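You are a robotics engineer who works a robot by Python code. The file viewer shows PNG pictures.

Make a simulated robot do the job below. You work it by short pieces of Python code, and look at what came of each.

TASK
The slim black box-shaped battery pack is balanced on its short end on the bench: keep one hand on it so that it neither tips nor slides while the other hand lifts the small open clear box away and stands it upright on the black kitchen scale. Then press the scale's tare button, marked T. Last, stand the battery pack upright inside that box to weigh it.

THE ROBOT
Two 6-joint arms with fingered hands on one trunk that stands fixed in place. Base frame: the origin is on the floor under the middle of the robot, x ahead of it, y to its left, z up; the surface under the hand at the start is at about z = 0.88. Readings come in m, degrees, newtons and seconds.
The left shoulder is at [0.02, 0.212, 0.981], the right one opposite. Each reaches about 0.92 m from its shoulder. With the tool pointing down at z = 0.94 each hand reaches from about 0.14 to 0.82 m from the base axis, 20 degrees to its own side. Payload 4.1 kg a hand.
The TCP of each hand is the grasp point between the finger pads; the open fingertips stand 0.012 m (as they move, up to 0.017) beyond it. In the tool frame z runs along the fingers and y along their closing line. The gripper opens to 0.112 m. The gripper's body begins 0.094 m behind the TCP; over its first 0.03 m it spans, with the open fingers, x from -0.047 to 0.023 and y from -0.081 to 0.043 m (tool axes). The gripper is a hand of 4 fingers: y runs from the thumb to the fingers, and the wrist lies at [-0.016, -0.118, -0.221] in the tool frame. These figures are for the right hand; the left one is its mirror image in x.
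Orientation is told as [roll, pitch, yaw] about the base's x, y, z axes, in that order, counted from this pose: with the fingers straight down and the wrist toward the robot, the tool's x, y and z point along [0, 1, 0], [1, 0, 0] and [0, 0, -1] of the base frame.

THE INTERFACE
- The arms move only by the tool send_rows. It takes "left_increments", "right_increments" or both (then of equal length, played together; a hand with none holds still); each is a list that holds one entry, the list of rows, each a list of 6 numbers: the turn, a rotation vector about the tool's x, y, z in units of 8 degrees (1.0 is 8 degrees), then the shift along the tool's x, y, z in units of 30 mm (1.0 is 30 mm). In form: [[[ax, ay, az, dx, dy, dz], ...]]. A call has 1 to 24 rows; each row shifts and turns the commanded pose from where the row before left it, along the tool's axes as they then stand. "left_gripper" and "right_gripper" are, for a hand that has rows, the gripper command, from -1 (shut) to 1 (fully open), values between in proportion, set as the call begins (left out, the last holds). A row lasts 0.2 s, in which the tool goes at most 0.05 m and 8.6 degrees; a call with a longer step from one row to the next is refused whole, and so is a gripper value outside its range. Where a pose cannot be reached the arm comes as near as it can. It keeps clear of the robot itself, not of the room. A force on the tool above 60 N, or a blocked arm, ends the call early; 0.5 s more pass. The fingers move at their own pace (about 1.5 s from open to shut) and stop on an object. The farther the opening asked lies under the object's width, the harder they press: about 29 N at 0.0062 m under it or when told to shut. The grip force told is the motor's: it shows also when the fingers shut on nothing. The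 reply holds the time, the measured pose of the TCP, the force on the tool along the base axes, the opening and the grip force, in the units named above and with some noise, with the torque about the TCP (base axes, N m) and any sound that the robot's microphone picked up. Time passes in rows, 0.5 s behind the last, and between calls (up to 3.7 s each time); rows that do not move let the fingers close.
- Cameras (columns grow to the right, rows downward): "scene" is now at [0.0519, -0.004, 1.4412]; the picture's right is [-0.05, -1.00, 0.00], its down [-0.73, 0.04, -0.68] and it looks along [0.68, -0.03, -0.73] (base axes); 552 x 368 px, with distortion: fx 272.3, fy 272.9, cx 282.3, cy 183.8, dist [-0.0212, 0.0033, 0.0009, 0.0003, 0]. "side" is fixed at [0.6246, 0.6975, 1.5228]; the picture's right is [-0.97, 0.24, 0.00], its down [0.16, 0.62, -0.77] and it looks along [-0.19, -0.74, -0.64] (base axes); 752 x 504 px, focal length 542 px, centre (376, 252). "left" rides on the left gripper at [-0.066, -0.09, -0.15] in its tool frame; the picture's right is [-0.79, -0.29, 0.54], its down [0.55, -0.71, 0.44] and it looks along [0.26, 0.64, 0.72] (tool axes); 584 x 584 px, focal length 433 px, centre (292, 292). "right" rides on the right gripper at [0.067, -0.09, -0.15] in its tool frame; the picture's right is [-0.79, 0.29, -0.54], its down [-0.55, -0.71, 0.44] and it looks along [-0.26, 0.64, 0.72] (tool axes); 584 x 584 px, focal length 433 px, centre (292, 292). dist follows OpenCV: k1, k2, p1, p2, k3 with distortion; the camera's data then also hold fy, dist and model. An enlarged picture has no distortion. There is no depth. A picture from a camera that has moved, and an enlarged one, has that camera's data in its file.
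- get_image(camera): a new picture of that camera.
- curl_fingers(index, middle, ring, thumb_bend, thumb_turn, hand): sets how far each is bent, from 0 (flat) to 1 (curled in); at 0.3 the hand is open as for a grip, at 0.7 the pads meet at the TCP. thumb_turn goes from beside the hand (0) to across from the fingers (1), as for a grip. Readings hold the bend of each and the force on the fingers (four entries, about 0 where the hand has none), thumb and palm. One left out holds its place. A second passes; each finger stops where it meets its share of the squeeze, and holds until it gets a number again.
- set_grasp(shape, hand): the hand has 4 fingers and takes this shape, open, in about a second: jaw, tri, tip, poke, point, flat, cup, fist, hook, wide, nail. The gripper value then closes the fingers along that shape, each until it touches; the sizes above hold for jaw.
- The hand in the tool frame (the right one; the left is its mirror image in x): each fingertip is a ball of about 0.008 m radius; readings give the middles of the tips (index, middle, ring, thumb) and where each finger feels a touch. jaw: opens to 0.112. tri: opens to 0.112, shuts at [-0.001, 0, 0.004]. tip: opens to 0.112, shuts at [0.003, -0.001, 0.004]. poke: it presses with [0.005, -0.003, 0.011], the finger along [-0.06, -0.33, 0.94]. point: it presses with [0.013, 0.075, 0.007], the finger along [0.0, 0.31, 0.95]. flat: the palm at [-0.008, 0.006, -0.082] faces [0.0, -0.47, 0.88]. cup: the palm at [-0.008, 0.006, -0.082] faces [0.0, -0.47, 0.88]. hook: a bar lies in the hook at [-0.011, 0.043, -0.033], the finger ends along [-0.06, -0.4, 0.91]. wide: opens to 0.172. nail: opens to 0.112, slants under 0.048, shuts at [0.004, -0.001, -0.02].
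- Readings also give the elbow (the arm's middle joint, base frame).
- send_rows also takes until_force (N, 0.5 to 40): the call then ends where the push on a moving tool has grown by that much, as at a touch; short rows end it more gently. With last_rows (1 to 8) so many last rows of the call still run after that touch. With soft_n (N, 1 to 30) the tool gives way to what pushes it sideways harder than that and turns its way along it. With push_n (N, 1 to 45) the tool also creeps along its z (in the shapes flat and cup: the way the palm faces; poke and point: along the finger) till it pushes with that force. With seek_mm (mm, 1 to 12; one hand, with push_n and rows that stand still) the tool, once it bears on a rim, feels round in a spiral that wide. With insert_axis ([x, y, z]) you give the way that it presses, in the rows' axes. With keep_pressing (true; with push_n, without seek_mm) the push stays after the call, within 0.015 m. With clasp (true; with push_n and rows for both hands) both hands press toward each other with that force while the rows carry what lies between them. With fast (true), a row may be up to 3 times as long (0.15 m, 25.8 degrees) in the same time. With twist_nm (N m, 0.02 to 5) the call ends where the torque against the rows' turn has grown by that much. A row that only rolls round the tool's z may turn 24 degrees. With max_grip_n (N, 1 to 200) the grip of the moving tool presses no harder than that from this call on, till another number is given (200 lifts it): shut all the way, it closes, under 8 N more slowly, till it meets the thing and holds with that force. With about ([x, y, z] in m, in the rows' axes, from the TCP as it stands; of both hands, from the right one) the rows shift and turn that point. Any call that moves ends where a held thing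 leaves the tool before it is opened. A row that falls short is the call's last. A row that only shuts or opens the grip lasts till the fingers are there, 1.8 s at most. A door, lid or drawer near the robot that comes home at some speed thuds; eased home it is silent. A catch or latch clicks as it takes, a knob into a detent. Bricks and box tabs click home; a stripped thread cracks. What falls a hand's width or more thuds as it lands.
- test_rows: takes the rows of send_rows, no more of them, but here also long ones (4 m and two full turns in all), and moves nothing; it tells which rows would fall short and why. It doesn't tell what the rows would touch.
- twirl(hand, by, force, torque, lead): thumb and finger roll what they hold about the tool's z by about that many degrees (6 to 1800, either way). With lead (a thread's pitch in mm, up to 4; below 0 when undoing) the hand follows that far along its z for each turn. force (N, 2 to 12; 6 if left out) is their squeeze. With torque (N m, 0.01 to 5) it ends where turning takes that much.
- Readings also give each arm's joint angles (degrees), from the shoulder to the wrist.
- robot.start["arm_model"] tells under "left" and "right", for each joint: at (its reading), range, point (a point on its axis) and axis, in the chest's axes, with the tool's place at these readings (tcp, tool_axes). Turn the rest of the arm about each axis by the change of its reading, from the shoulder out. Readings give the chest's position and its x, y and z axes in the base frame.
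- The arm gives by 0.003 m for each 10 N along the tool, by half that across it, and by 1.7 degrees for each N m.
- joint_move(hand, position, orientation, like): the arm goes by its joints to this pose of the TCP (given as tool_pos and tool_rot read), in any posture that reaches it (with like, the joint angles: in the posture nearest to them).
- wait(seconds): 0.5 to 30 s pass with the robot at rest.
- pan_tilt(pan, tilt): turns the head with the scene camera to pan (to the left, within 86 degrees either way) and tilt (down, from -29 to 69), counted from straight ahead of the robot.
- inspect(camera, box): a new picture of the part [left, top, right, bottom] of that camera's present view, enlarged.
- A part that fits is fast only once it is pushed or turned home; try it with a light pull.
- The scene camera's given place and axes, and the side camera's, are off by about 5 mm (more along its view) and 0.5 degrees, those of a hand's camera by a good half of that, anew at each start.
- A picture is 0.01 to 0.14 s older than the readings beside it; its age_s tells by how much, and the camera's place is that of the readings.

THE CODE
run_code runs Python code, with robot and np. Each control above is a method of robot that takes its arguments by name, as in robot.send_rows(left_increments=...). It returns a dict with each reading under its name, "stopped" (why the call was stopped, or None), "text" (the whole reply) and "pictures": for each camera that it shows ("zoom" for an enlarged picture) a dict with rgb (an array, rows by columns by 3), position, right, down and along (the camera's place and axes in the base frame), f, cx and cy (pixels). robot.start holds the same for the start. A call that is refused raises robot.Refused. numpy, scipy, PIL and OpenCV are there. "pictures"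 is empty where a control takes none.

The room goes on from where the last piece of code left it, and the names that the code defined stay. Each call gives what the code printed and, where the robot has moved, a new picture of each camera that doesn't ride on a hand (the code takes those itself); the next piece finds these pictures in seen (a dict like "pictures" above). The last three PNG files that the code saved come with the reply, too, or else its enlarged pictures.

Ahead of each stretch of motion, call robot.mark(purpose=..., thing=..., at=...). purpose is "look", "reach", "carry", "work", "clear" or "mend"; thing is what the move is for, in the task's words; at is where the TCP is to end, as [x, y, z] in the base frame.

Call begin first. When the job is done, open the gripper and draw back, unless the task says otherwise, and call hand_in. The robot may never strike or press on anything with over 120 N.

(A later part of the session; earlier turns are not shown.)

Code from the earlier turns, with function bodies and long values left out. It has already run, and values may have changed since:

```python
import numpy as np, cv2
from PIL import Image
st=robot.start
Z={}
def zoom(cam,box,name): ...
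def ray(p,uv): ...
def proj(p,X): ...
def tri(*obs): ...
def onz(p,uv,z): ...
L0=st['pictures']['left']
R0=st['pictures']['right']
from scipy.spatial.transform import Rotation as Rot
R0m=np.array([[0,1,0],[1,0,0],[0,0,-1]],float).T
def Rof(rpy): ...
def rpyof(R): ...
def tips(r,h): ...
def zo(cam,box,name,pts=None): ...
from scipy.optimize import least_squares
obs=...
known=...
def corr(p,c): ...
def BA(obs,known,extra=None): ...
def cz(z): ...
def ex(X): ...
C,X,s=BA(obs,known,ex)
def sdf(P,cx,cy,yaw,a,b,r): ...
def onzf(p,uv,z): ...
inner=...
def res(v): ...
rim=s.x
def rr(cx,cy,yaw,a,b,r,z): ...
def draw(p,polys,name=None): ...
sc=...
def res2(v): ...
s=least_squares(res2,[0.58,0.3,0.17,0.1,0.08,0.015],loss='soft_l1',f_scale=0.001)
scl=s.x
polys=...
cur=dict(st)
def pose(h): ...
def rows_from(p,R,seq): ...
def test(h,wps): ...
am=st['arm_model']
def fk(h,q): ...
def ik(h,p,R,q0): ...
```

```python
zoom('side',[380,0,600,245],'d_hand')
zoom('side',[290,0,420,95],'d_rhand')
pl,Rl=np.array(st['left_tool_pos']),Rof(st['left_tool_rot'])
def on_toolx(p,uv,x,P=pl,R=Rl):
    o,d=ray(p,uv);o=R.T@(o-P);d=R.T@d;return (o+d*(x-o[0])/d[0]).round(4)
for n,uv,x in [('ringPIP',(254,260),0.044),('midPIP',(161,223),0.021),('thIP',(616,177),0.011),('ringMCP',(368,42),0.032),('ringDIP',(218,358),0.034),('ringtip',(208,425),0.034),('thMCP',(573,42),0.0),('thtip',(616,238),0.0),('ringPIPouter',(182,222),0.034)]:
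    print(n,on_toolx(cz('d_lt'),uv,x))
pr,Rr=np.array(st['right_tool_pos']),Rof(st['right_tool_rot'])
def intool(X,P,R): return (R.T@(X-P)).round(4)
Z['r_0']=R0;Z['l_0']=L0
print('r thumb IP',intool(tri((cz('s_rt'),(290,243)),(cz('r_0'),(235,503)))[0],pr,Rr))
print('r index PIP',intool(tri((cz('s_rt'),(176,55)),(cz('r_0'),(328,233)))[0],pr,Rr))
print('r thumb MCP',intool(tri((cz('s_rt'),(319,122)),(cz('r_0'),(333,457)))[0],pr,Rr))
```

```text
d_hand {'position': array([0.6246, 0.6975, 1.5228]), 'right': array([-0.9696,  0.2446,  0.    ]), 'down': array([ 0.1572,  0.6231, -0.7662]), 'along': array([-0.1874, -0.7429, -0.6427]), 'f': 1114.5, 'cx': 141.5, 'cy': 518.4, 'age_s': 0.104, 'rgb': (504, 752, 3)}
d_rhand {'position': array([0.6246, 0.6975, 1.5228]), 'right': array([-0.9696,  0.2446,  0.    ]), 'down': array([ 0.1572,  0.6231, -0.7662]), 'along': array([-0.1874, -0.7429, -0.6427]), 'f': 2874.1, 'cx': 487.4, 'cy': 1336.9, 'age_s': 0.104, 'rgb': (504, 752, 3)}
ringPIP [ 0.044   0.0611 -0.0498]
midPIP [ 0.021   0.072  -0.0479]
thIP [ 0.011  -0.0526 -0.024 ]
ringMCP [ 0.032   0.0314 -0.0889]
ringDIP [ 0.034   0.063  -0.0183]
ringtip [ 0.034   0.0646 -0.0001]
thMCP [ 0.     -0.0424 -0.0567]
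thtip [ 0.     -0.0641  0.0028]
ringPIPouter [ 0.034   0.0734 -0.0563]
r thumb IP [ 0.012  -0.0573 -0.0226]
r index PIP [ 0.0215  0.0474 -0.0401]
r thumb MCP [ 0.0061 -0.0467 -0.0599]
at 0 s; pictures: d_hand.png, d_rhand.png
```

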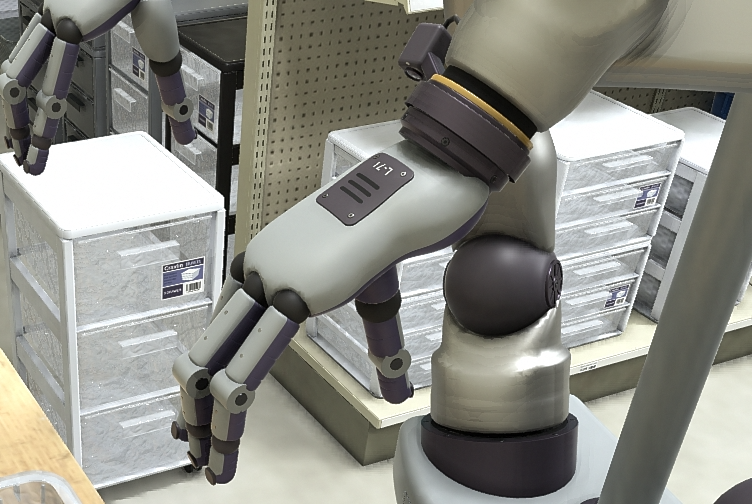

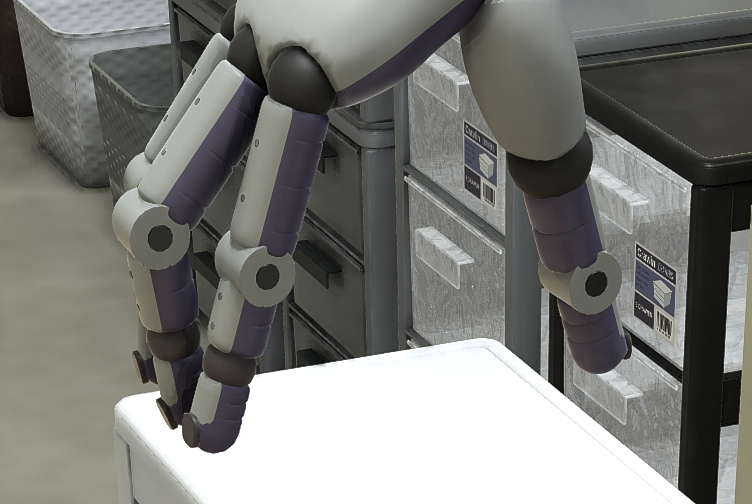

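```python
def Rh(yaw,back=0,side=0):
    # yaw about z; back: wrist leans back about tool x; side: about the closing line
    return Rot.from_euler('z',yaw,degrees=True).as_matrix()@Rot.from_euler('y',-back,degrees=True).as_matrix()@Rot.from_euler('x',side,degrees=True).as_matrix()@R0m
SH={'left':np.array([0.02,0.212,0.981]),'right':np.array([0.02,-0.212,0.981])}
def wr(h,p,R): return np.array(p)+R@np.array([0.016 if h=='left' else -0.016,-0.118,-0.221])
def show(h,wps,q=None):
    q=np.array(cur[h+'_joint angles']) if q is None else q
    for p,R in wps:
        q,c=ik(h,np.array(p),R,q);print(h,np.round(p,3),rpyof(R).round(0),q.round(0),'cost',round(c,6),'d',np.linalg.norm(wr(h,p,R)-SH[h]).round(3))
su=np.array([np.cos(scl[2]),np.sin(scl[2]),0]);sv=np.array([-su[1],su[0],0]);sc0=np.array([scl[0],scl[1],0.897])
bc=sc0+0.014*su+0.006*sv;print(bc)
for by in [10,25,30]:
    print('box yaw',by)
    show('left',[((0.612,0.094,1.05),Rh(-80,9)),((0.612,0.094,0.995),Rh(-80,9)),((bc[0],bc[1],1.04),Rh(by-90,9)),((bc[0],bc[1],1.013),Rh(by-90,9))])
    show('right',[((0.596,-0.294,0.946),Rh(13,15)),((0.6,0,1.1),Rh(20,15)),((bc[0],bc[1],1.105),Rh(by+5,30)),((bc[0],bc[1],1.03),Rh(by+5,22)),((bc[0],bc[1],0.967),Rh(by+5,15))])
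```

```text
[0.6033032  0.30146794 0.897     ]
box yaw 10
left [0.612 0.094 1.05 ] [  0.  -9. -80.] [-12.  49.  -0.  33.  23.  85. -69.] cost 0.0 d 0.642
left [0.612 0.094 0.995] [  0.  -9. -80.] [-10.  48.   0.  46.  24.  75. -76.] cost 0.0 d 0.62
left [0.603 0.301 1.04 ] [  0.  -9. -80.] [  8.  55.   0.   7.  28. 108. -78.] cost 0.00242 d 0.673
left [0.603 0.301 1.013] [  0.  -9. -80.] [  9.  57.  -0.   7.  28. 108. -80.] cost 0.000411 d 0.663
right [ 0.596 -0.294  0.946] [ -0. -15.  13.] [  2.  22.   0. 108.  -5.   1. -20.] cost 5.9e-05 d 0.459
right [0.6 0.  1.1] [  0. -15.  20.] [-32.  27.  -0.  97. -61.  24.  53.] cost 0.0 d 0.539
right [0.603 0.301 1.105] [  0. -30.  15.] [-53.  60.   0.  61. -84.  42.  87.] cost 0.0 d 0.639
right [0.603 0.301 1.03 ] [ -0. -22.  15.] [-52.  64.  -0.  62. -77.  40.  84.] cost 0.0 d 0.637
right [0.603 0.301 0.967] [  0. -15.  15.] [-51.  69.  -0.  58. -69.  40.  77.] cost 0.0 d 0.642
box yaw 25
left [0.612 0.094 1.05 ] [  0.  -9. -80.] [-12.  49.  -0.  33.  23.  85. -69.] cost 0.0 d 0.642
left [0.612 0.094 0.995] [  0.  -9. -80.] [-10.  48.   0.  46.  24.  75. -76.] cost 0.0 d 0.62
left [0.603 0.301 1.04 ] [ -0.  -9. -65.] [  8.  42.   0.  36.  24.  87. -74.] cost 0.0 d 0.638
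left [0.603 0.301 1.013] [ -0.  -9. -65.] [  9.  41.  -0.  43.  25.  82. -78.] cost 0.0 d 0.627
right [ 0.596 -0.294  0.946] [ -0. -15.  13.] [  2.  22.   0. 108.  -5.   1. -20.] cost 5.9e-05 d 0.459
right [0.6 0.  1.1] [  0. -15.  20.] [-32.  27.  -0.  97. -61.  24.  53.] cost 0.0 d 0.539
right [0.603 0.301 1.105] [  0. -30.  30.] [-48.  55.   0.  70. -90.  23.  85.] cost 0.0 d 0.621
right [0.603 0.301 1.03 ] [ -0. -22.  30.] [-48.  59.  -0.  69. -79.  24.  76.] cost 0.0 d 0.622
right [0.603 0.301 0.967] [  0. -15.  30.] [-48.  65.  -0.  65. -65.  26.  64.] cost 0.0 d 0.629
box yaw 30
left [0.612 0.094 1.05 ] [  0.  -9. -80.] [-12.  49.  -0.  33.  23.  85. -69.] cost 0.0 d 0.642
left [0.612 0.094 0.995] [  0.  -9. -80.] [-10.  48.   0.  46.  24.  75. -76.] cost 0.0 d 0.62
left [0.603 0.301 1.04 ] [  0.  -9. -60.] [  7.  38.  -0.  44.  23.  79. -72.] cost 0.0 d 0.625
left [0.603 0.301 1.013] [  0.  -9. -60.] [  8.  38.  -0.  49.  24.  75. -75.] cost 0.0 d 0.615
right [ 0.596 -0.294  0.946] [ -0. -15.  13.] [  2.  22.   0. 108.  -5.   1. -20.] cost 5.9e-05 d 0.459
right [0.6 0.  1.1] [  0. -15.  20.] [-32.  27.  -0.  97. -61.  24.  53.] cost 0.0 d 0.539
right [0.603 0.301 1.105] [ -0. -30.  35.] [-47.  54.  -0.  71. -89.  18.  81.] cost 0.0 d 0.62
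right [0.603 0.301 1.03 ] [  0. -22.  35.] [-47.  59.   0.  70. -75.  19.  69.] cost 0.0 d 0.621
right [0.603 0.301 0.967] [  0. -15.  35.] [-47.  65.   0.  64. -58.  22.  54.] cost 0.0 d 0.628
at 0 s; pictures: none, as the robot has not moved
```

```python
for b in [5,8]:
    print('back',b)
    show('right',[((0.596,-0.294,1.02),Rh(13,b)),((0.596,-0.294,0.946),Rh(13,b)),((0.6,0,1.1),Rh(20,15)),((bc[0],bc[1],1.11),Rh(30,25)),((bc[0],bc[1],1.10),Rh(30,20)),((bc[0],bc[1],1.03),Rh(30,14)),((bc[0],bc[1],0.967),Rh(30,b))])
def testR(h,wps):
    p,R=pose(h)
    r=robot.test_rows(**{h+'_increments':[rows_from(p,R,wps)]})
    print(r['text'])
testR('right',[((0.596,-0.294,1.02),Rh(13,8)),((0.596,-0.294,0.946),Rh(13,8)),((0.596,-0.294,1.02),Rh(13,8)),((0.6,0,1.1),Rh(20,15)),((bc[0],bc[1],1.11),Rh(30,25)),((bc[0],bc[1],1.10),Rh(30,20)),((bc[0],bc[1],1.03),Rh(30,14)),((bc[0],bc[1],0.967),Rh(30,8))])
testR('left',[((0.612,0.094,1.05),Rh(-80,9)),((0.612,0.094,0.995),Rh(-80,9)),((0.612,0.094,1.035),Rh(-80,9)),((bc[0],bc[1],1.04),Rh(-62,9)),((bc[0],bc[1],1.013),Rh(-62,9)),((bc[0],bc[1],1.07),Rh(-62,9)),((0.44,0.22,1.05),Rh(10,0)),((0.44,0.22,0.91),Rh(10,0))])
for y in [-10,10,28]:
  for b in [-5,0,8]:
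    R=Rh(y,b);tcp=np.array([0.516,0.2254,0.899])-R@np.array([-0.013,0.075,0.007])
    show('left',[(tcp+[0,0,0.1],R),(tcp,R)])
```

```text
back 5
right [ 0.596 -0.294  1.02 ] [-0. -5. 13.] [ -3.  20.  -0.  93. -19.  28.  -4.] cost 0.0 d 0.527
right [ 0.596 -0.294  0.946] [-0. -5. 13.] [  1.  24.  -0. 103. -27.  13.   3.] cost 0.0 d 0.496
right [0.6 0.  1.1] [  0. -15.  20.] [-32.  27.   0.  97. -61.  24.  53.] cost 0.0 d 0.539
right [0.603 0.301 1.11 ] [ -0. -25.  30.] [-51.  58.  -0.  57. -61.  30.  56.] cost 0.0 d 0.642
right [0.603 0.301 1.1  ] [  0. -20.  30.] [-52.  64.   0.  42. -44.  40.  39.] cost 0.0 d 0.657
right [0.603 0.301 1.03 ] [  0. -14.  30.] [-51.  67.   0.  45. -42.  39.  39.] cost 0.0 d 0.653
right [0.603 0.301 0.967] [ 0. -5. 30.] [-50.  81.  -0.  20. -30.  55.  25.] cost 0.000131 d 0.669
back 8
right [ 0.596 -0.294  1.02 ] [ 0. -8. 13.] [ -3.  19.  -0.  96. -19.  22.  -4.] cost 0.0 d 0.515
right [ 0.596 -0.294  0.946] [ 0. -8. 13.] [  2.  23.   0. 108. -35.   7.  10.] cost 0.0 d 0.485
right [0.6 0.  1.1] [  0. -15.  20.] [-32.  27.   0.  97. -61.  24.  53.] cost 0.0 d 0.539
right [0.603 0.301 1.11 ] [ -0. -25.  30.] [-51.  58.  -0.  57. -61.  30.  56.] cost 0.0 d 0.642
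right [0.603 0.301 1.1  ] [  0. -20.  30.] [-52.  64.  -0.  42. -44.  40.  39.] cost 0.0 d 0.657
right [0.603 0.301 1.03 ] [  0. -14.  30.] [-51.  67.   0.  45. -42.  39.  39.] cost 0.0 d 0.653
right [0.603 0.301 0.967] [ 0. -8. 30.] [-49.  73.  -0.  40. -37.  43.  35.] cost 0.0 d 0.657
right hand would fall short: row 5, 6, 7, 8 (row 5: the arm would meet the other arm; short by 0.054 m and 3.0 degrees; no clear posture reaches the last pose from here; it does with the tool turned by [7.0, -13.0, 0.0] degrees about the base axes)
right fingertips at the last pose, as now bent (base frame): [[0.652, 0.344, 0.972], [0.665, 0.324, 0.972], [0.676, 0.304, 0.976], [0.549, 0.271, 0.956]]
every row is in reach
left fingertips at the last pose, as now bent (base frame): [[0.504, 0.22, 0.906], [0.501, 0.242, 0.906], [0.497, 0.265, 0.91], [0.377, 0.21, 0.908]]
left [0.445 0.251 1.013] [  0.   5. -10.] [-12.   3.  -0. 122. -37.  32.  24.] cost 0.0 d 0.428
left [0.445 0.251 0.913] [  0.   5. -10.] [  2.   9.  -0. 138. -90.  11.  69.] cost 0.0 d 0.376
left [0.444 0.251 1.006] [  0.   0. -10.] [-10.   0.  -0. 129. -47.  22.  33.] cost 0.0 d 0.404
left [0.444 0.251 0.906] [  0.   0. -10.] [  15.   10.    0.  135. -161.    3.  129.] cost 0.0 d 0.352
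left [0.444 0.251 0.995] [  0.  -8. -10.] [   7.   -2.   -0.  139. -119.    3.   93.] cost 0.0 d 0.364
left [0.444 0.251 0.895] [  0.  -8. -10.] [  17.   11.   -0.  130. -219.    8.  186.] cost 0.0 d 0.315
left [0.441 0.225 1.013] [-0.  5. 10.] [-19.   3.   0. 128. -58.  39.  67.] cost 0.0 d 0.415
left [0.441 0.225 0.913] [-0.  5. 10.] [ -6.  11.   0. 141. -98.  26. 102.] cost 0.0 d 0.36
left [0.44  0.225 1.006] [ 0.  0. 10.] [-18.   1.  -0. 135. -72.  34.  81.] cost 0.0 d 0.389
left [0.44  0.225 0.906] [ 0.  0. 10.] [  -2.   11.    0.  145. -121.   27.  121.] cost 0.0 d 0.335
left [0.44  0.225 0.995] [ 0. -8. 10.] [ -12.   -0.    0.  144. -103.   30.  106.] cost 0.0 d 0.348
left [0.44  0.225 0.895] [ 0. -8. 10.] [   3.   12.   -0.  150. -147.   35.  142.] cost 0.0 d 0.296
left [0.444 0.202 1.013] [ 0.  5. 28.] [-26.   8.   0. 126. -61.  51.  92.] cost 0.0 d 0.424
left [0.444 0.202 0.913] [ 0.  5. 28.] [-17.  15.   0. 139. -87.  40. 117.] cost 0.0 d 0.37
left [0.444 0.202 1.006] [ 0.  0. 28.] [-27.   7.   0. 132. -71.  50. 102.] cost 0.0 d 0.401
left [0.444 0.202 0.906] [ 0.  0. 28.] [ -16.   16.    0.  144. -100.   42.  129.] cost 0.0 d 0.348
left [0.443 0.202 0.995] [ 0. -8. 28.] [-26.   7.   0. 140. -88.  51. 118.] cost 0.0 d 0.365
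left [0.443 0.202 0.895] [ 0. -8. 28.] [ -14.   18.    0.  149. -116.   50.  145.] cost 0.0 d 0.316
at 0 s; pictures: scene, side
```

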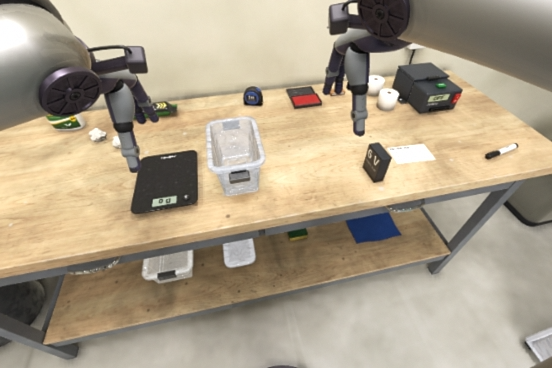

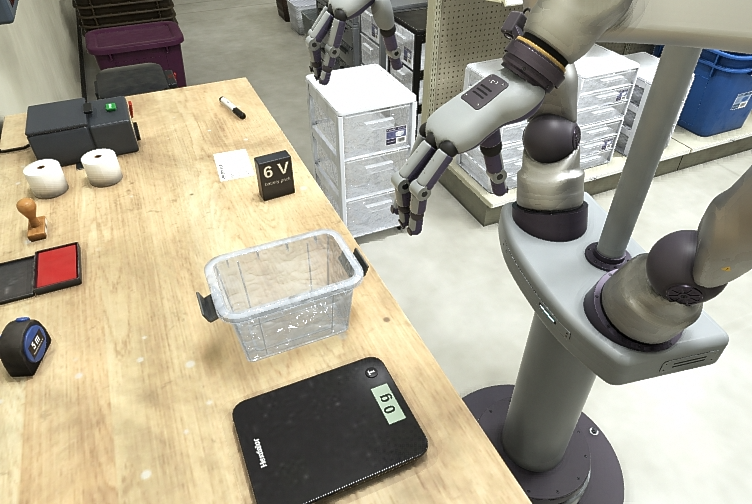

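```python
from scipy.interpolate import PchipInterpolator
def upd(r,quiet=False):
    for k,v in r.items():
        if k not in('pictures','text'): cur[k]=v
    if not quiet: print(r['text'])
    return r
def plan(h,wps,v=0.036,w=6.5,n=None,start=None,ease=True):
    p,R=pose(h) if start is None else start
    P=np.array([p]+[np.array(a,float) for a,_ in wps]);Rs=[R]+[b for _,b in wps]
    rv=np.array([Rot.from_matrix(Q@R.T).as_rotvec() for Q in Rs])
    seg=[max(np.linalg.norm(P[i+1]-P[i])/v,np.degrees(Rot.from_matrix(Rs[i].T@Rs[i+1]).magnitude())/w,1e-3) for i in range(len(wps))]
    t=np.r_[0,np.cumsum(seg)]
    f=PchipInterpolator(t,np.c_[P,rv]) if len(wps)>1 else (lambda x:np.c_[P,rv][0]+(np.c_[P,rv][1]-np.c_[P,rv][0])*x/t[-1])
    tt=np.linspace(0,t[-1],400);S=np.array([f(x) for x in tt])
    ds=np.maximum(np.linalg.norm(np.diff(S[:,:3],axis=0),axis=1)/v,np.degrees(np.linalg.norm(np.diff(S[:,3:],axis=0),axis=1))/w)+1e-9
    L=np.r_[0,np.cumsum(ds)]
    if n is None: n=max(2,int(np.ceil(L[-1]+(2 if ease else 0))))
    wt=np.minimum(1,np.minimum(np.arange(n)+1,n-np.arange(n))/3) if ease else np.ones(n)
    u=np.cumsum(wt)/wt.sum()*L[-1]
    seq=[]
    for x in np.interp(u,L,tt):
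        y=f(x);seq.append((y[:3],Rot.from_rotvec(y[3:]).as_matrix()@R))
    return rows_from(p,R,seq),seq
def go(h,wps,grip=None,v=0.036,w=6.5,n=None,ease=True,quiet=True,**kw):
    rows,seq=plan(h,wps,v,w,n,ease=ease)
    assert len(rows)<=24,len(rows)
    a={h+'_increments':[rows]}
    if grip is not None: a[h+'_gripper']=grip
    r=upd(robot.send_rows(**a,**kw),quiet)
    rep(h,r);return r
def rep(h,r):
    print('stopped:',r['stopped'],'t',r['time_s'])
    for k in ['tool_pos','tool_rot','wrist_force','ft_torque','gripper_width','grasp_force','bend','finger forces','fingertips','joint angles']:
        print(' ',h,k,r[h+'_'+k])
    for k in r:
        if 'sound' in k or 'touch' in k: print(' ',k,r[k])
def snap(cam,name):
    r=robot.get_image(camera=cam);p=r['pictures'][cam];Z[name]=p
    Image.fromarray(np.asarray(p['rgb']).astype(np.uint8)).save(name+'.png');return p
bat_c=np.array([0.5963,-0.2941]);bat_yaw=12.9
Rg=Rh(bat_yaw,8)
pg=np.r_[bat_c,0.946]-Rg@np.array([-0.0005,0,0.006])
print(pg)
robot.mark(purpose='reach',thing='battery pack',at=[float(x) for x in pg])
upd(robot.set_grasp(shape='tri',hand='right'),True)
ph=pg-Rg[:,2]*0.062
r=go('right',[(ph+[-0.035,0.03,0.06],Rh(12,6)),(ph,Rg)],quiet=False)
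snap('right','r_1')
def boxpolys(c,yaw,a,b,z0,z1):
    A=rr(c[0],c[1],np.radians(yaw),a,b,0.001,z0);B=rr(c[0],c[1],np.radians(yaw),a,b,0.001,z1)
    return [A,B]+[np.array([A[i],B[i]]) for i in (4,12,20,28)]
u=proj(Z['r_1'],np.r_[bat_c,0.94]);print(u)
zoom('right',[int(u[0]-130),int(min(u[1]-130,324)),int(u[0]+130),int(min(u[1]+130,584))],'r_1z')
draw(Z['r_1z'],boxpolys(bat_c,bat_yaw,0.035,0.015,0.879,0.968),'o_r1');
```

```text
[ 0.59537441 -0.29379904  0.95194161]
time_s: 3.6
left_tool_pos: [0.4136, 0.2101, 1.1677]
left_tool_rot: [-0.1, 0.1, 8.3]
left_wrist_force: [0.6, 1.1, -0.2]
left_ft_torque: [0.01, -0.02, 0.0]
left_gripper_width: 0.1117
left_grasp_force: 0.1
left_shape: jaw
left_bend: [0.3, 0.3, 0.3, 0.3, 0.97]
left_finger forces: [0.0, 0.0, 0.0, 0.1, 0.1, 0.1]
left_fingertips: [[-0.0126, 0.0624, 0.0042], [0.0111, 0.0643, 0.0041], [0.0339, 0.0648, -0.0001], [-0.0002, -0.0636, 0.0021]]
left_joint angles: [-35.6, -3.5, 0.0, 107.8, -45.2, 63.4, 53.6]
left_elbow: [0.0295, 0.3329, 1.3337]
right_tool_pos: [0.5872, -0.2952, 1.0119]
right_tool_rot: [0.2, -7.9, 12.6]
right_wrist_force: [0.6, 0.2, -0.1]
right_ft_torque: [0.0, -0.05, 0.01]
right_gripper_width: 0.1115
right_grasp_force: 0.2
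right_shape: tri
right_bend: [0.3, 0.3, 0.93, 0.3, 0.97]
right_finger forces: [0.0, 0.0, 0.0, 0.1, 0.1, 0.1]
right_fingertips: [[0.0118, 0.0629, 0.0044], [-0.0107, 0.0641, 0.0033], [-0.0267, -0.021, -0.045], [0.0002, -0.0635, 0.0012]]
right_joint angles: [-2.1, 17.9, 0.0, 99.5, -20.6, 20.2, -1.9]
right_elbow: [0.1694, -0.3264, 1.3022]
right joints allow a turn about the tool's z of: [0.0, 0.0]
chest position: [0.0001, 0.0002, 0.9805]
chest axes: [[1.0, 0.0, 0.0001], [0.0, 1.0, 0.0], [-0.0001, 0.0, 1.0]]
head pan, tilt: [-2.8, 47.1]
stopped: None t 3.6
  right tool_pos [0.5872, -0.2952, 1.0119]
  right tool_rot [0.2, -7.9, 12.6]
  right wrist_force [0.6, 0.2, -0.1]
  right ft_torque [0.0, -0.05, 0.01]
  right gripper_width 0.1115
  right grasp_force 0.2
  right bend [0.3, 0.3, 0.93, 0.3, 0.97]
  right finger forces [0.0, 0.0, 0.0, 0.1, 0.1, 0.1]
  right fingertips [[0.0118, 0.0629, 0.0044], [-0.0107, 0.0641, 0.0033], [-0.0267, -0.021, -0.045], [0.0002, -0.0635, 0.0012]]
  right joint angles [-2.1, 17.9, 0.0, 99.5, -20.6, 20.2, -1.9]
[215.85012475 420.86269742]
r_1z {'position': array([ 0.4652, -0.2552,  1.1482]), 'right': array([ 0.3785, -0.727 ,  0.573 ]), 'down': array([-0.5071, -0.6807, -0.5286]), 'along': array([ 0.7744, -0.0906, -0.6263]), 'f': 972.8, 'cx': 465.0, 'cy': 4.5, 'age_s': 0.106, 'rgb': (584, 584, 3)}
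at 4 s; pictures: scene, side, r_1.png, r_1z.png, o_r1.png
```

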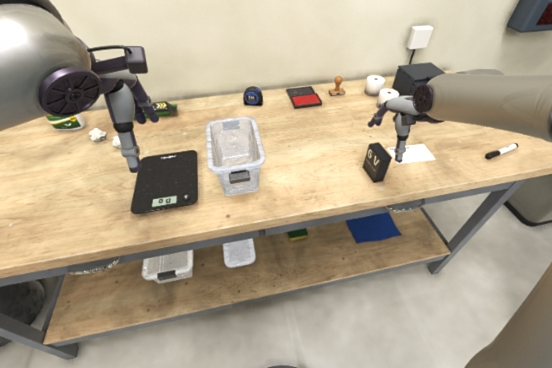

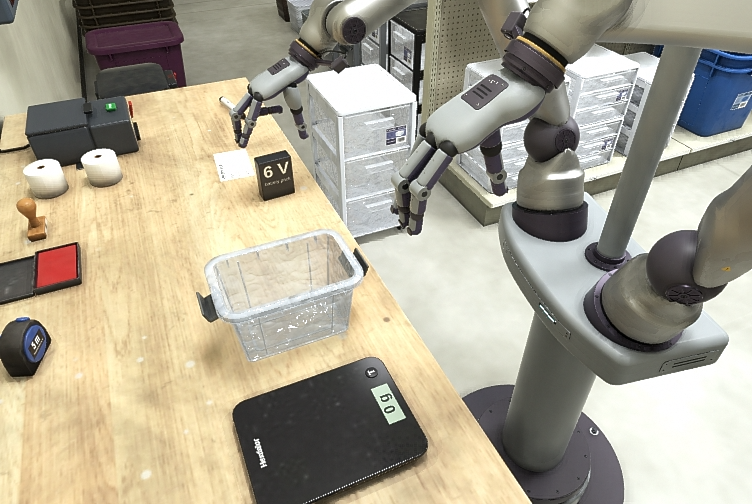

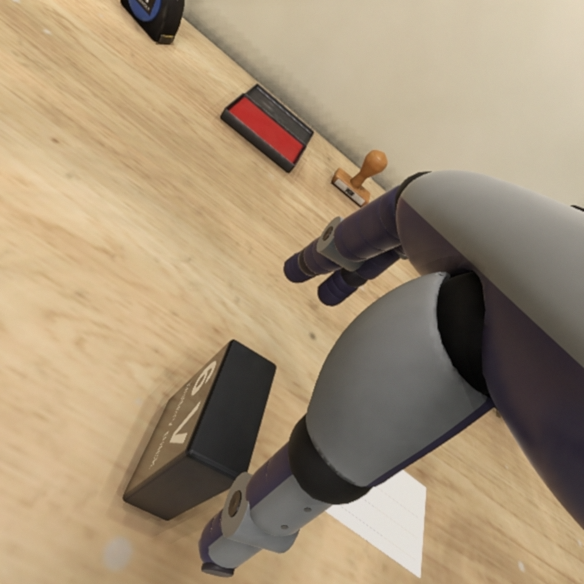

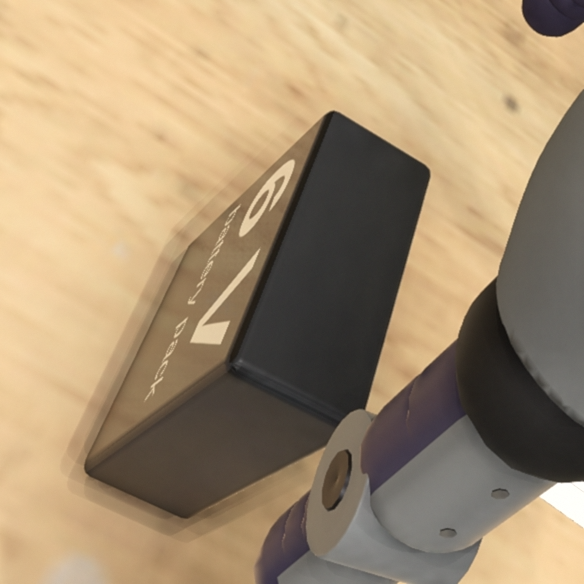

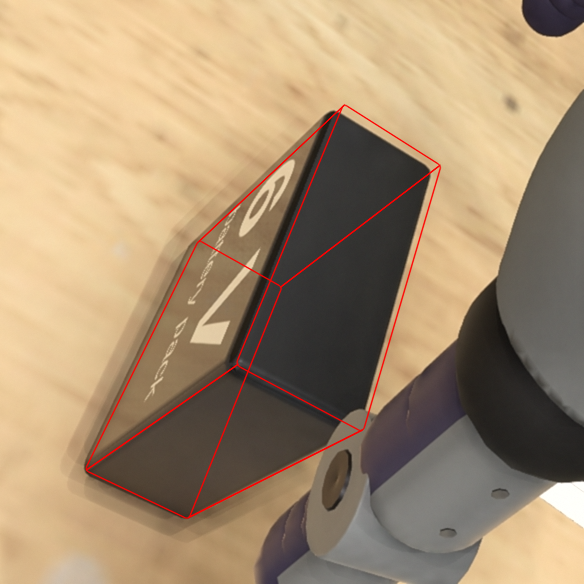

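```python
Tr=tips(cur,'right')
zo('right',[265,225,375,335],'r_1t',Tr[:2])
zo('side',[215,65,345,215],'d_r1',Tr[[0,1,3]])
zo('scene',[350,90,430,190],'s_r1',Tr[[0,1,3]])
for z in ['d_r1','s_r1']:
    im=np.ascontiguousarray(np.asarray(Z[z]['rgb']).astype(np.uint8));p=cz(z)
    for x in Tr[[0,1,3]]:
        u=proj(p,x); d=(x-p['position'])@p['along']
        cv2.circle(im,(int(round(u[0])),int(round(u[1]))),int(round(p['f']*0.008/d)),(255,0,0),1)
    Image.fromarray(im).save(z+'.png')
```

```text
r_1t {'position': array([ 0.4652, -0.2552,  1.1482]), 'right': array([ 0.3785, -0.727 ,  0.573 ]), 'down': array([-0.5071, -0.6807, -0.5286]), 'along': array([ 0.7744, -0.0906, -0.6263]), 'f': 2299.3, 'cx': 143.3, 'cy': 355.7, 'age_s': 0.106, 'rgb': (584, 584, 3)}
[ 0.646  -0.2699  1.0162] [179.6 233.7]
[ 0.6519 -0.2917  1.0174] [366.  348.4]
d_r1 {'position': array([0.6246, 0.6975, 1.5228]), 'right': array([-0.9696,  0.2446,  0.    ]), 'down': array([ 0.1572,  0.6231, -0.7662]), 'along': array([-0.1874, -0.7429, -0.6427]), 'f': 1820.3, 'cx': 698.6, 'cy': 628.3, 'age_s': 0.121, 'rgb': (504, 752, 3)}
[ 0.646  -0.2699  1.0162] [248.2 258.5]
[ 0.6519 -0.2917  1.0174] [235.2 240.2]
[ 0.5259 -0.3087  1.002 ] [449.8 225.8]
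s_r1 {'position': array([ 0.0519, -0.004 ,  1.4412]), 'right': array([-0.0482, -0.9988,  0.    ]), 'down': array([-0.7312,  0.0353, -0.6813]), 'along': array([ 0.6805, -0.0328, -0.732 ]), 'f': 1007.0, 'cx': -124.8, 'cy': 349.4, 'age_s': 0.105, 'rgb': (372, 552, 3)}
[ 0.646  -0.2699  1.0162] [204.8 134.9]
[ 0.6519 -0.2917  1.0174] [232.7 127.8]
[ 0.5259 -0.3087  1.002 ] [308.5 259.9]
at 4 s; pictures: r_1t.png, d_r1.png, s_r1.png
```

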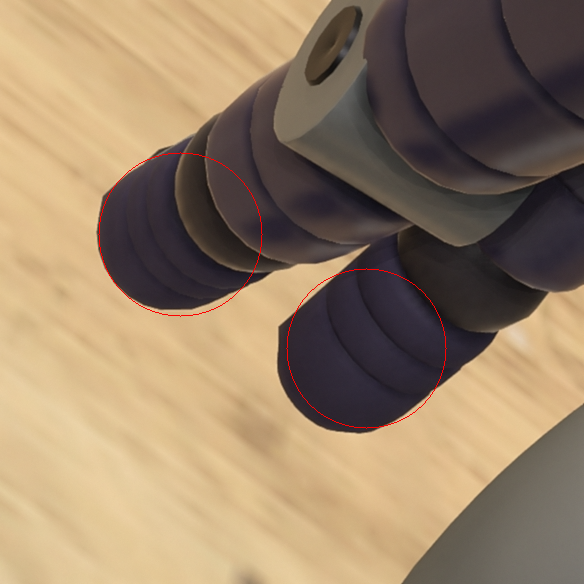

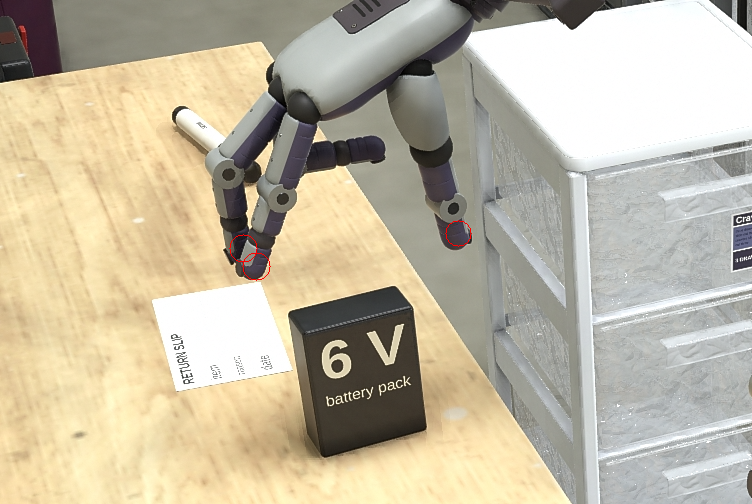

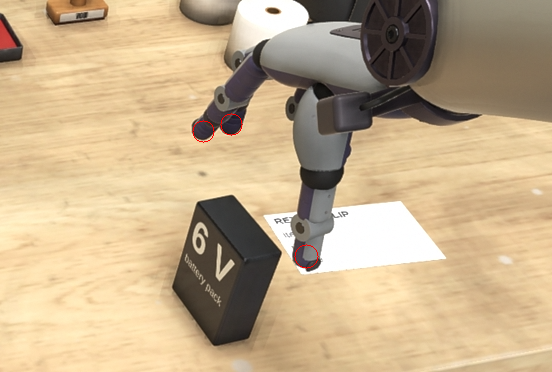

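```python
obs['b1'].append(('r_1z',(331,110)));obs['b2'].append(('r_1z',(232,367)));obs['b4'].append(('r_1z',(431,170)));obs['b6'].append(('r_1z',(83,471)))
known+= [(Tr[0],'r_1t',(177,231)),(Tr[1],'r_1t',(359,351)),(Tr[0],'d_r1',(254,265)),(Tr[3],'d_r1',(455,234)),(Tr[0],'s_r1',(203,128)),(Tr[1],'s_r1',(231,123)),(Tr[3],'s_r1',(306,259))]
C,X,s=BA(obs,known,ex)
print(s.cost)
for c in C: print(c,(C[c][:3]*1000).round(1),np.degrees(C[c][3:]).round(2))
for n in X: print(n,X[n].round(4))
B=np.array([X[n] for n in['b1','b2','b3','b4']]);print(B.mean(0))
d=B[0]-B[1]+B[3]-B[2];print(np.degrees(np.arctan2(d[1],d[0])),np.linalg.norm(d)/2,np.linalg.norm(B[0]+B[1]-B[2]-B[3])/2)
print([onz(cz('r_1z'),uv,0.968) for uv in[(331,110),(232,367),(431,170),(372,408)]],[onz(cz('r_1z'),uv,0.879) for uv in[(83,471),(186,519)]])
```

```text
9.931295416149805
s [ 1.4 -0.5 -3.8] [-0.4  -0.09 -0.05]
d [-2.1 -1.2  3.7] [ 0.2  -0.08 -0.13]
l [ 1.4 -1.3 -0.9] [ 0.13  0.15 -0.07]
r [ 0.4 -0.2 -0.3] [-0.03  0.05  0.01]
b1 [ 0.6247 -0.2709  0.9668]
b2 [ 0.5588 -0.2876  0.9672]
b3 [ 0.5653 -0.3157  0.968 ]
b4 [ 0.6316 -0.3002  0.9674]
b5 [ 0.6248 -0.2719  0.8778]
b6 [ 0.5586 -0.2877  0.8791]
p1 [ 0.7112 -0.3741  0.8778]
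p2 [ 0.6357 -0.3819  0.8778]
p3 [ 0.7243 -0.5011  0.8778]
T [0.5151 0.2254 0.8994]
c1 [0.5117 0.3111 0.8974]
c2 [0.5221 0.2518 0.8972]
c3 [0.4989 0.2477 0.8971]
c4 [0.4886 0.3069 0.8966]
[ 0.5950912  -0.29358493  0.9673258 ]
13.687096855823624 0.06802246940093573 0.029431956258075487
[array([ 0.6235, -0.2708,  0.968 ]), array([ 0.5584, -0.2875,  0.968 ]), array([ 0.631, -0.3  ,  0.968]), array([ 0.5713, -0.3164,  0.968 ])] [array([ 0.5587, -0.2877,  0.879 ]), array([ 0.5655, -0.3166,  0.879 ])]
at 4 s; pictures: none, as the robot has not moved
```

```python
bat_c=np.array([0.595,-0.2936]);bat_yaw=13.8
Rg=Rh(bat_yaw,8)
pg=np.r_[bat_c,0.945]-Rg@np.array([-0.0005,0,0.006])
robot.mark(purpose='reach',thing='battery pack',at=[float(x) for x in pg])
r=go('right',[(pg,Rg)],grip=0.62,v=0.014,max_grip_n=6)
print(pg)
Tr=tips(cur,'right');print(Tr.round(4))
Rb=Rot.from_euler('z',bat_yaw,degrees=True).as_matrix()
print(((Tr-np.r_[bat_c,0.968])@Rb).round(4))
snap('right','r_2')
zoom('side',[225,110,335,215],'d_r2');zoom('scene',[345,115,425,195],'s_r2')
```

```text
stopped: None t 5.7
  right tool_pos [0.5934, -0.2945, 0.9526]
  right tool_rot [-0.2, -8.1, 14.1]
  right wrist_force [-0.9, -0.1, -0.3]
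  right ft_torque [0.02, -0.03, 0.03]
  right gripper_width 0.0901
  right grasp_force 0.1
  right bend [0.38, 0.38, 0.94, 0.39, 0.98]
  right finger forces [0.0, 0.0, 0.0, 0.0, 0.1, 0.1]
  right fingertips [[0.0108, 0.0519, 0.0053], [-0.0111, 0.0524, 0.0042], [-0.0267, -0.021, -0.045], [0.0003, -0.0538, 0.0038]]
  right joint angles [1.1, 22.3, 0.0, 105.1, -23.5, 9.7, -1.6]
[ 0.5940698  -0.29331362  0.95094161]
[[ 0.6413 -0.2713  0.9546]
 [ 0.647  -0.2925  0.9559]
 [ 0.5735 -0.3269  0.9943]
 [ 0.5422 -0.3071  0.9413]]
[[ 0.0503  0.0106 -0.0134]
 [ 0.0508 -0.0113 -0.0121]
 [-0.0288 -0.0272  0.0263]
 [-0.0545 -0.0005 -0.0267]]
d_r2 {'position': array([0.6246, 0.6975, 1.5228]), 'right': array([-0.9696,  0.2446,  0.    ]), 'down': array([ 0.1572,  0.6231, -0.7662]), 'along': array([-0.1874, -0.7429, -0.6427]), 'f': 2600.4, 'cx': 836.8, 'cy': 681.6, 'age_s': 0.104, 'rgb': (504, 752, 3)}
s_r2 {'position': array([ 0.0519, -0.004 ,  1.4412]), 'right': array([-0.0481, -0.9988,  0.    ]), 'down': array([-0.7312,  0.0352, -0.6812]), 'along': array([ 0.6804, -0.0328, -0.7321]), 'f': 1260.9, 'cx': -202.0, 'cy': 320.6, 'age_s': 0.122, 'rgb': (372, 552, 3)}
at 6 s; pictures: scene, side, r_2.png, d_r2.png, s_r2.png
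```

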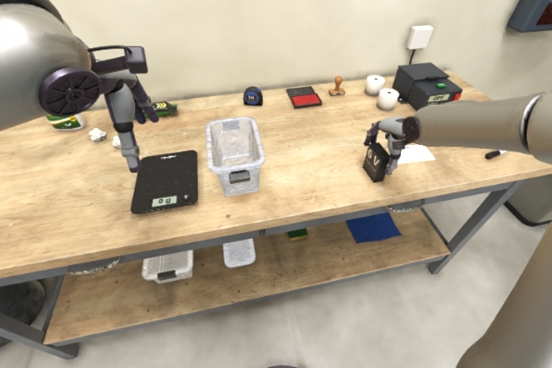

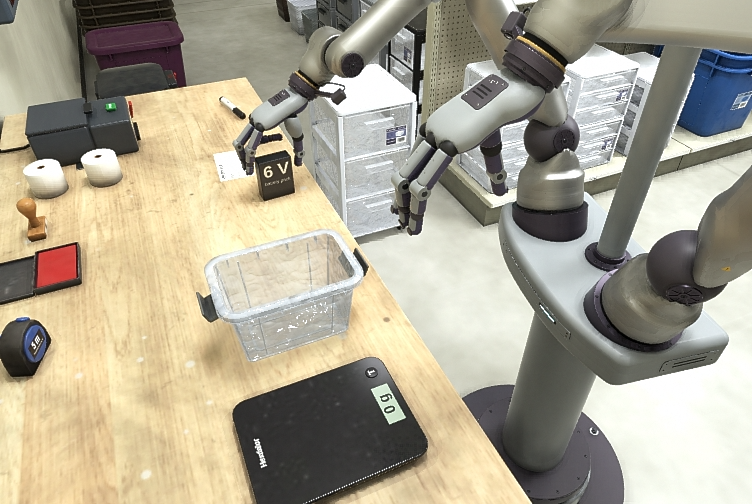

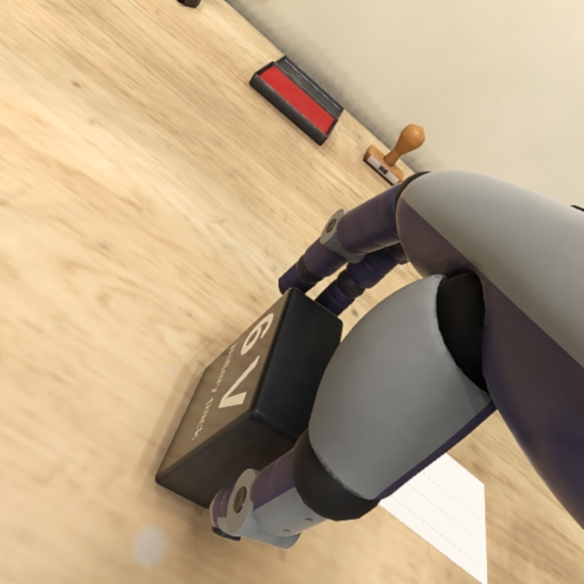

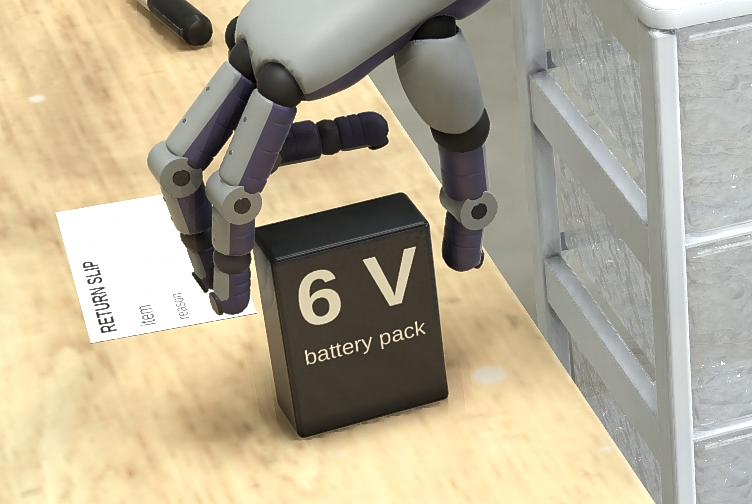

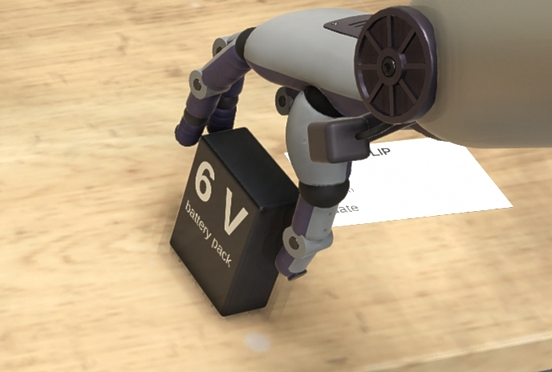

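```python
p,R=pose('right')
pg2=p+Rb@np.array([0.0026,0.0006,-0.003])
robot.mark(purpose='reach',thing='battery pack',at=[float(x) for x in pg2])
r=go('right',[(pg2,Rg)],grip=0.4,n=2,ease=False)
print(((tips(cur,'right')-np.r_[bat_c,0.968])@Rb).round(4))
d=((tips(cur,'right')-np.r_[bat_c,0.968])@Rb)
if abs((d[0,0]+d[1,0])/4+d[3,0]/2)<0.0015:
    r=upd(robot.send_rows(right_increments=[[[0]*6]*4],right_gripper=-1,max_grip_n=6),True);rep('right',r)
    print(((tips(cur,'right')-np.r_[bat_c,0.968])@Rb).round(4))
snap('right','r_3')
zoom('side',[225,110,335,215],'d_r3');zoom('scene',[345,115,425,195],'s_r3')
```

```text
stopped: None t 6.5
  right tool_pos [0.5966, -0.292, 0.9487]
  right tool_rot [-0.2, -8.1, 14.1]
  right wrist_force [0.9, -0.3, 0.4]
  right ft_torque [0.0, 0.01, 0.03]
  right gripper_width 0.0806
  right grasp_force 0.1
  right bend [0.4, 0.42, 0.94, 0.42, 0.99]
  right finger forces [0.1, 0.0, 0.0, 0.0, 0.2, 0.0]
  right fingertips [[0.011, 0.0487, 0.0046], [-0.0112, 0.0472, 0.0043], [-0.0273, -0.022, -0.0461], [0.001, -0.046, 0.0038]]
  right joint angles [1.2, 22.8, 0.0, 105.0, -24.5, 9.3, -0.6]
[[ 0.0507  0.0124 -0.017 ]
 [ 0.0493 -0.0098 -0.0169]
 [-0.0262 -0.0261  0.0233]
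 [-0.0431  0.0019 -0.0295]]
d_r3 {'position': array([0.6246, 0.6975, 1.5228]), 'right': array([-0.9696,  0.2446,  0.    ]), 'down': array([ 0.1572,  0.6231, -0.7662]), 'along': array([-0.1874, -0.7429, -0.6427]), 'f': 2600.4, 'cx': 836.8, 'cy': 681.6, 'age_s': 0.1, 'rgb': (504, 752, 3)}
s_r3 {'position': array([ 0.052 , -0.004 ,  1.4412]), 'right': array([-0.0482, -0.9988,  0.    ]), 'down': array([-0.7312,  0.0352, -0.6812]), 'along': array([ 0.6804, -0.0328, -0.7321]), 'f': 1260.9, 'cx': -202.0, 'cy': 320.6, 'age_s': 0.118, 'rgb': (372, 552, 3)}
at 7 s; pictures: scene, side, r_3.png, d_r3.png, s_r3.png
```

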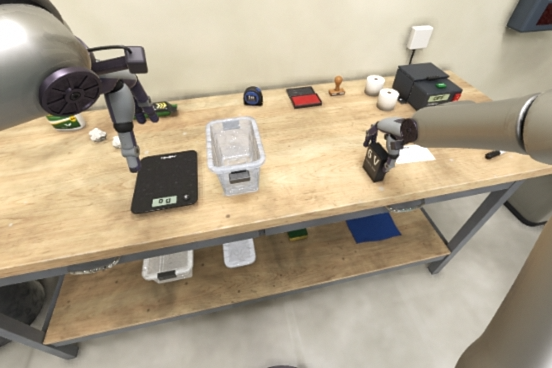

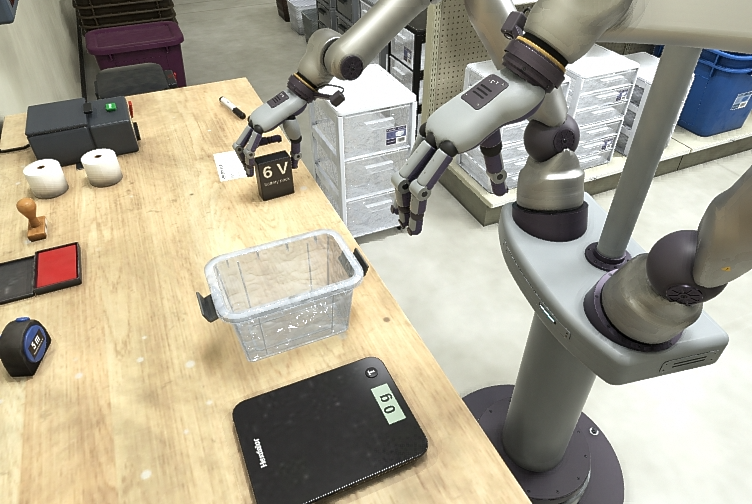

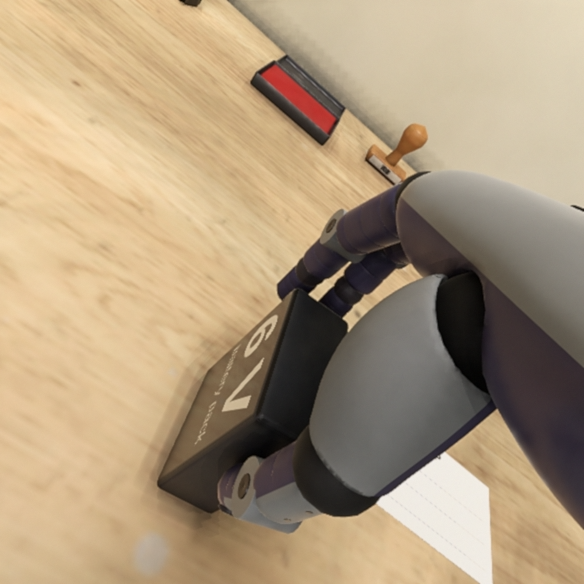

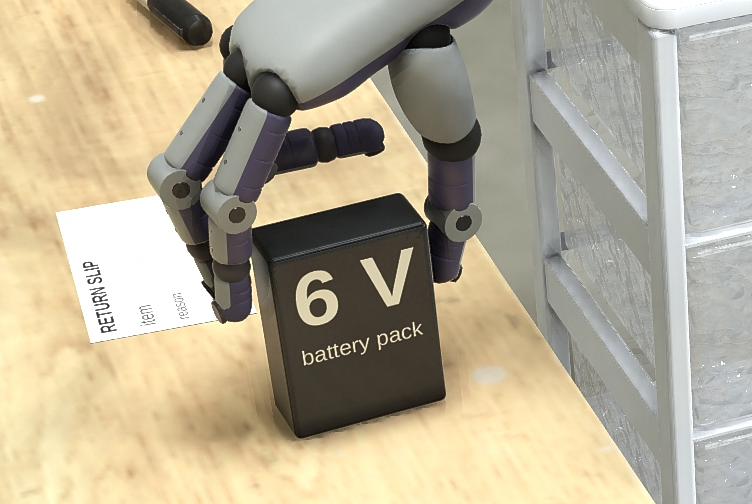

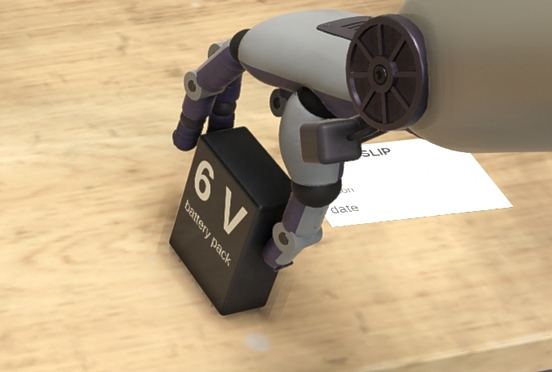

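```python
p,R=pose('right')
pg2=p+Rb@np.array([-0.002,-0.0008,0])
robot.mark(purpose='reach',thing='battery pack',at=[float(x) for x in pg2])
r=go('right',[(pg2,R)],n=1,ease=False)
print(((tips(cur,'right')-np.r_[bat_c,0.968])@Rb).round(4))
r=upd(robot.send_rows(right_increments=[[[0]*6]*4],right_gripper=-1,max_grip_n=6));rep('right',r)
print(((tips(cur,'right')-np.r_[bat_c,0.968])@Rb).round(4))
snap('right','r_3')
zoom('side',[225,110,335,215],'d_r3');zoom('scene',[345,115,425,195],'s_r3')
```

```text
stopped: None t 7.1
  right tool_pos [0.5939, -0.2934, 0.9498]
  right tool_rot [-0.2, -8.1, 14.1]
  right wrist_force [-0.4, -0.3, 0.1]
  right ft_torque [-0.02, 0.01, 0.0]
  right gripper_width 0.0799
  right grasp_force 0.1
  right bend [0.41, 0.42, 0.94, 0.42, 0.99]
  right finger forces [0.1, 0.1, 0.0, 0.0, 0.0, 0.0]
  right fingertips [[0.0101, 0.048, 0.0054], [-0.0112, 0.0472, 0.0043], [-0.0269, -0.0211, -0.045], [0.0001, -0.0478, 0.0027]]
  right joint angles [1.3, 22.5, 0.0, 105.4, -24.4, 9.1, -0.8]
[[ 0.0472  0.0108 -0.0168]
 [ 0.0464 -0.0105 -0.0158]
 [-0.0281 -0.0264  0.0235]
 [-0.048   0.0003 -0.0276]]
time_s: 9.3
left_tool_pos: [0.4137, 0.2102, 1.1676]
left_tool_rot: [-0.1, 0.1, 8.3]
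left_wrist_force: [1.2, 1.3, -0.1]
left_mean force: [-0.19, 0.0, 0.12]
left_ft_torque: [0.0, -0.02, -0.02]
left_gripper_width: 0.1117
left_grasp_force: 0.0
left_shape: jaw
left_bend: [0.3, 0.3, 0.3, 0.3, 0.97]
left_finger forces: [0.1, 0.1, 0.0, 0.1, 0.1, 0.0]
left_fingertips: [[-0.0126, 0.0624, 0.0042], [0.0111, 0.0643, 0.0041], [0.0339, 0.0648, -0.0001], [-0.0002, -0.0636, 0.0021]]
left_joint angles: [-35.6, -3.5, 0.0, 107.7, -45.2, 63.4, 53.6]
left_elbow: [0.0295, 0.3329, 1.3337]
right_tool_pos: [0.5941, -0.2945, 0.9489]
right_tool_rot: [0.0, -7.9, 13.8]
right_wrist_force: [0.5, -0.2, 0.7]
right_mean force: [-0.11, 0.06, 0.1]
right_ft_torque: [0.03, 0.06, 0.03]
right_gripper_width: 0.0672
right_grasp_force: 6.4
right_shape: tri
right_bend: [0.45, 0.46, 1.0, 0.46, 1.0]
right_finger forces: [2.2, 3.7, 0.0, 0.1, 5.4, 0.0]
right_fingertips: [[0.0101, 0.0423, 0.0038], [-0.0104, 0.0409, 0.0033], [-0.0273, -0.0245, -0.0622], [-0.0003, -0.0423, 0.0039]]
right_touch: [[0.0111, 0.0375, -0.0149], [-0.0109, 0.0344, 0.0039], -, [-0.0002, -0.0356, 0.0036]]
right_joint angles: [1.3, 22.5, 0.0, 105.6, -26.1, 9.2, 1.1]
right_elbow: [0.1956, -0.3281, 1.2894]
right joints allow a turn about the tool's z of: [0.0, 0.0]
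chest position: [0.0001, 0.0002, 0.9805]
chest axes: [[1.0, 0.0, 0.0], [0.0, 1.0, 0.0], [0.0, 0.0, 1.0]]
head pan, tilt: [-2.8, 47.1]
stopped: None t 9.3
  right tool_pos [0.5941, -0.2945, 0.9489]
  right tool_rot [0.0, -7.9, 13.8]
  right wrist_force [0.5, -0.2, 0.7]
  right ft_torque [0.03, 0.06, 0.03]
  right gripper_width 0.0672
  right grasp_force 6.4
  right bend [0.45, 0.46, 1.0, 0.46, 1.0]
  right finger forces [2.2, 3.7, 0.0, 0.1, 5.4, 0.0]
  right fingertips [[0.0101, 0.0423, 0.0038], [-0.0104, 0.0409, 0.0033], [-0.0273, -0.0245, -0.0622], [-0.0003, -0.0423, 0.0039]]
  right joint angles [1.3, 22.5, 0.0, 105.6, -26.1, 9.2, 1.1]
  right_touch [[0.0111, 0.0375, -0.0149], [-0.0109, 0.0344, 0.0039], None, [-0.0002, -0.0356, 0.0036]]
[[ 0.0413  0.0094 -0.0171]
 [ 0.0399 -0.0111 -0.0167]
 [-0.0339 -0.028   0.0391]
 [-0.0425 -0.001  -0.0288]]
d_r3 {'position': array([0.6246, 0.6975, 1.5228]), 'right': array([-0.9696,  0.2446,  0.    ]), 'down': array([ 0.1572,  0.6231, -0.7662]), 'along': array([-0.1874, -0.7429, -0.6427]), 'f': 2600.4, 'cx': 836.8, 'cy': 681.6, 'age_s': 0.104, 'rgb': (504, 752, 3)}
s_r3 {'position': array([ 0.0519, -0.004 ,  1.4412]), 'right': array([-0.0481, -0.9988,  0.    ]), 'down': array([-0.7312,  0.0352, -0.6812]), 'along': array([ 0.6804, -0.0328, -0.7321]), 'f': 1260.9, 'cx': -202.0, 'cy': 320.6, 'age_s': 0.122, 'rgb': (372, 552, 3)}
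at 9 s; pictures: scene, side, r_3.png, d_r3.png, s_r3.png
```

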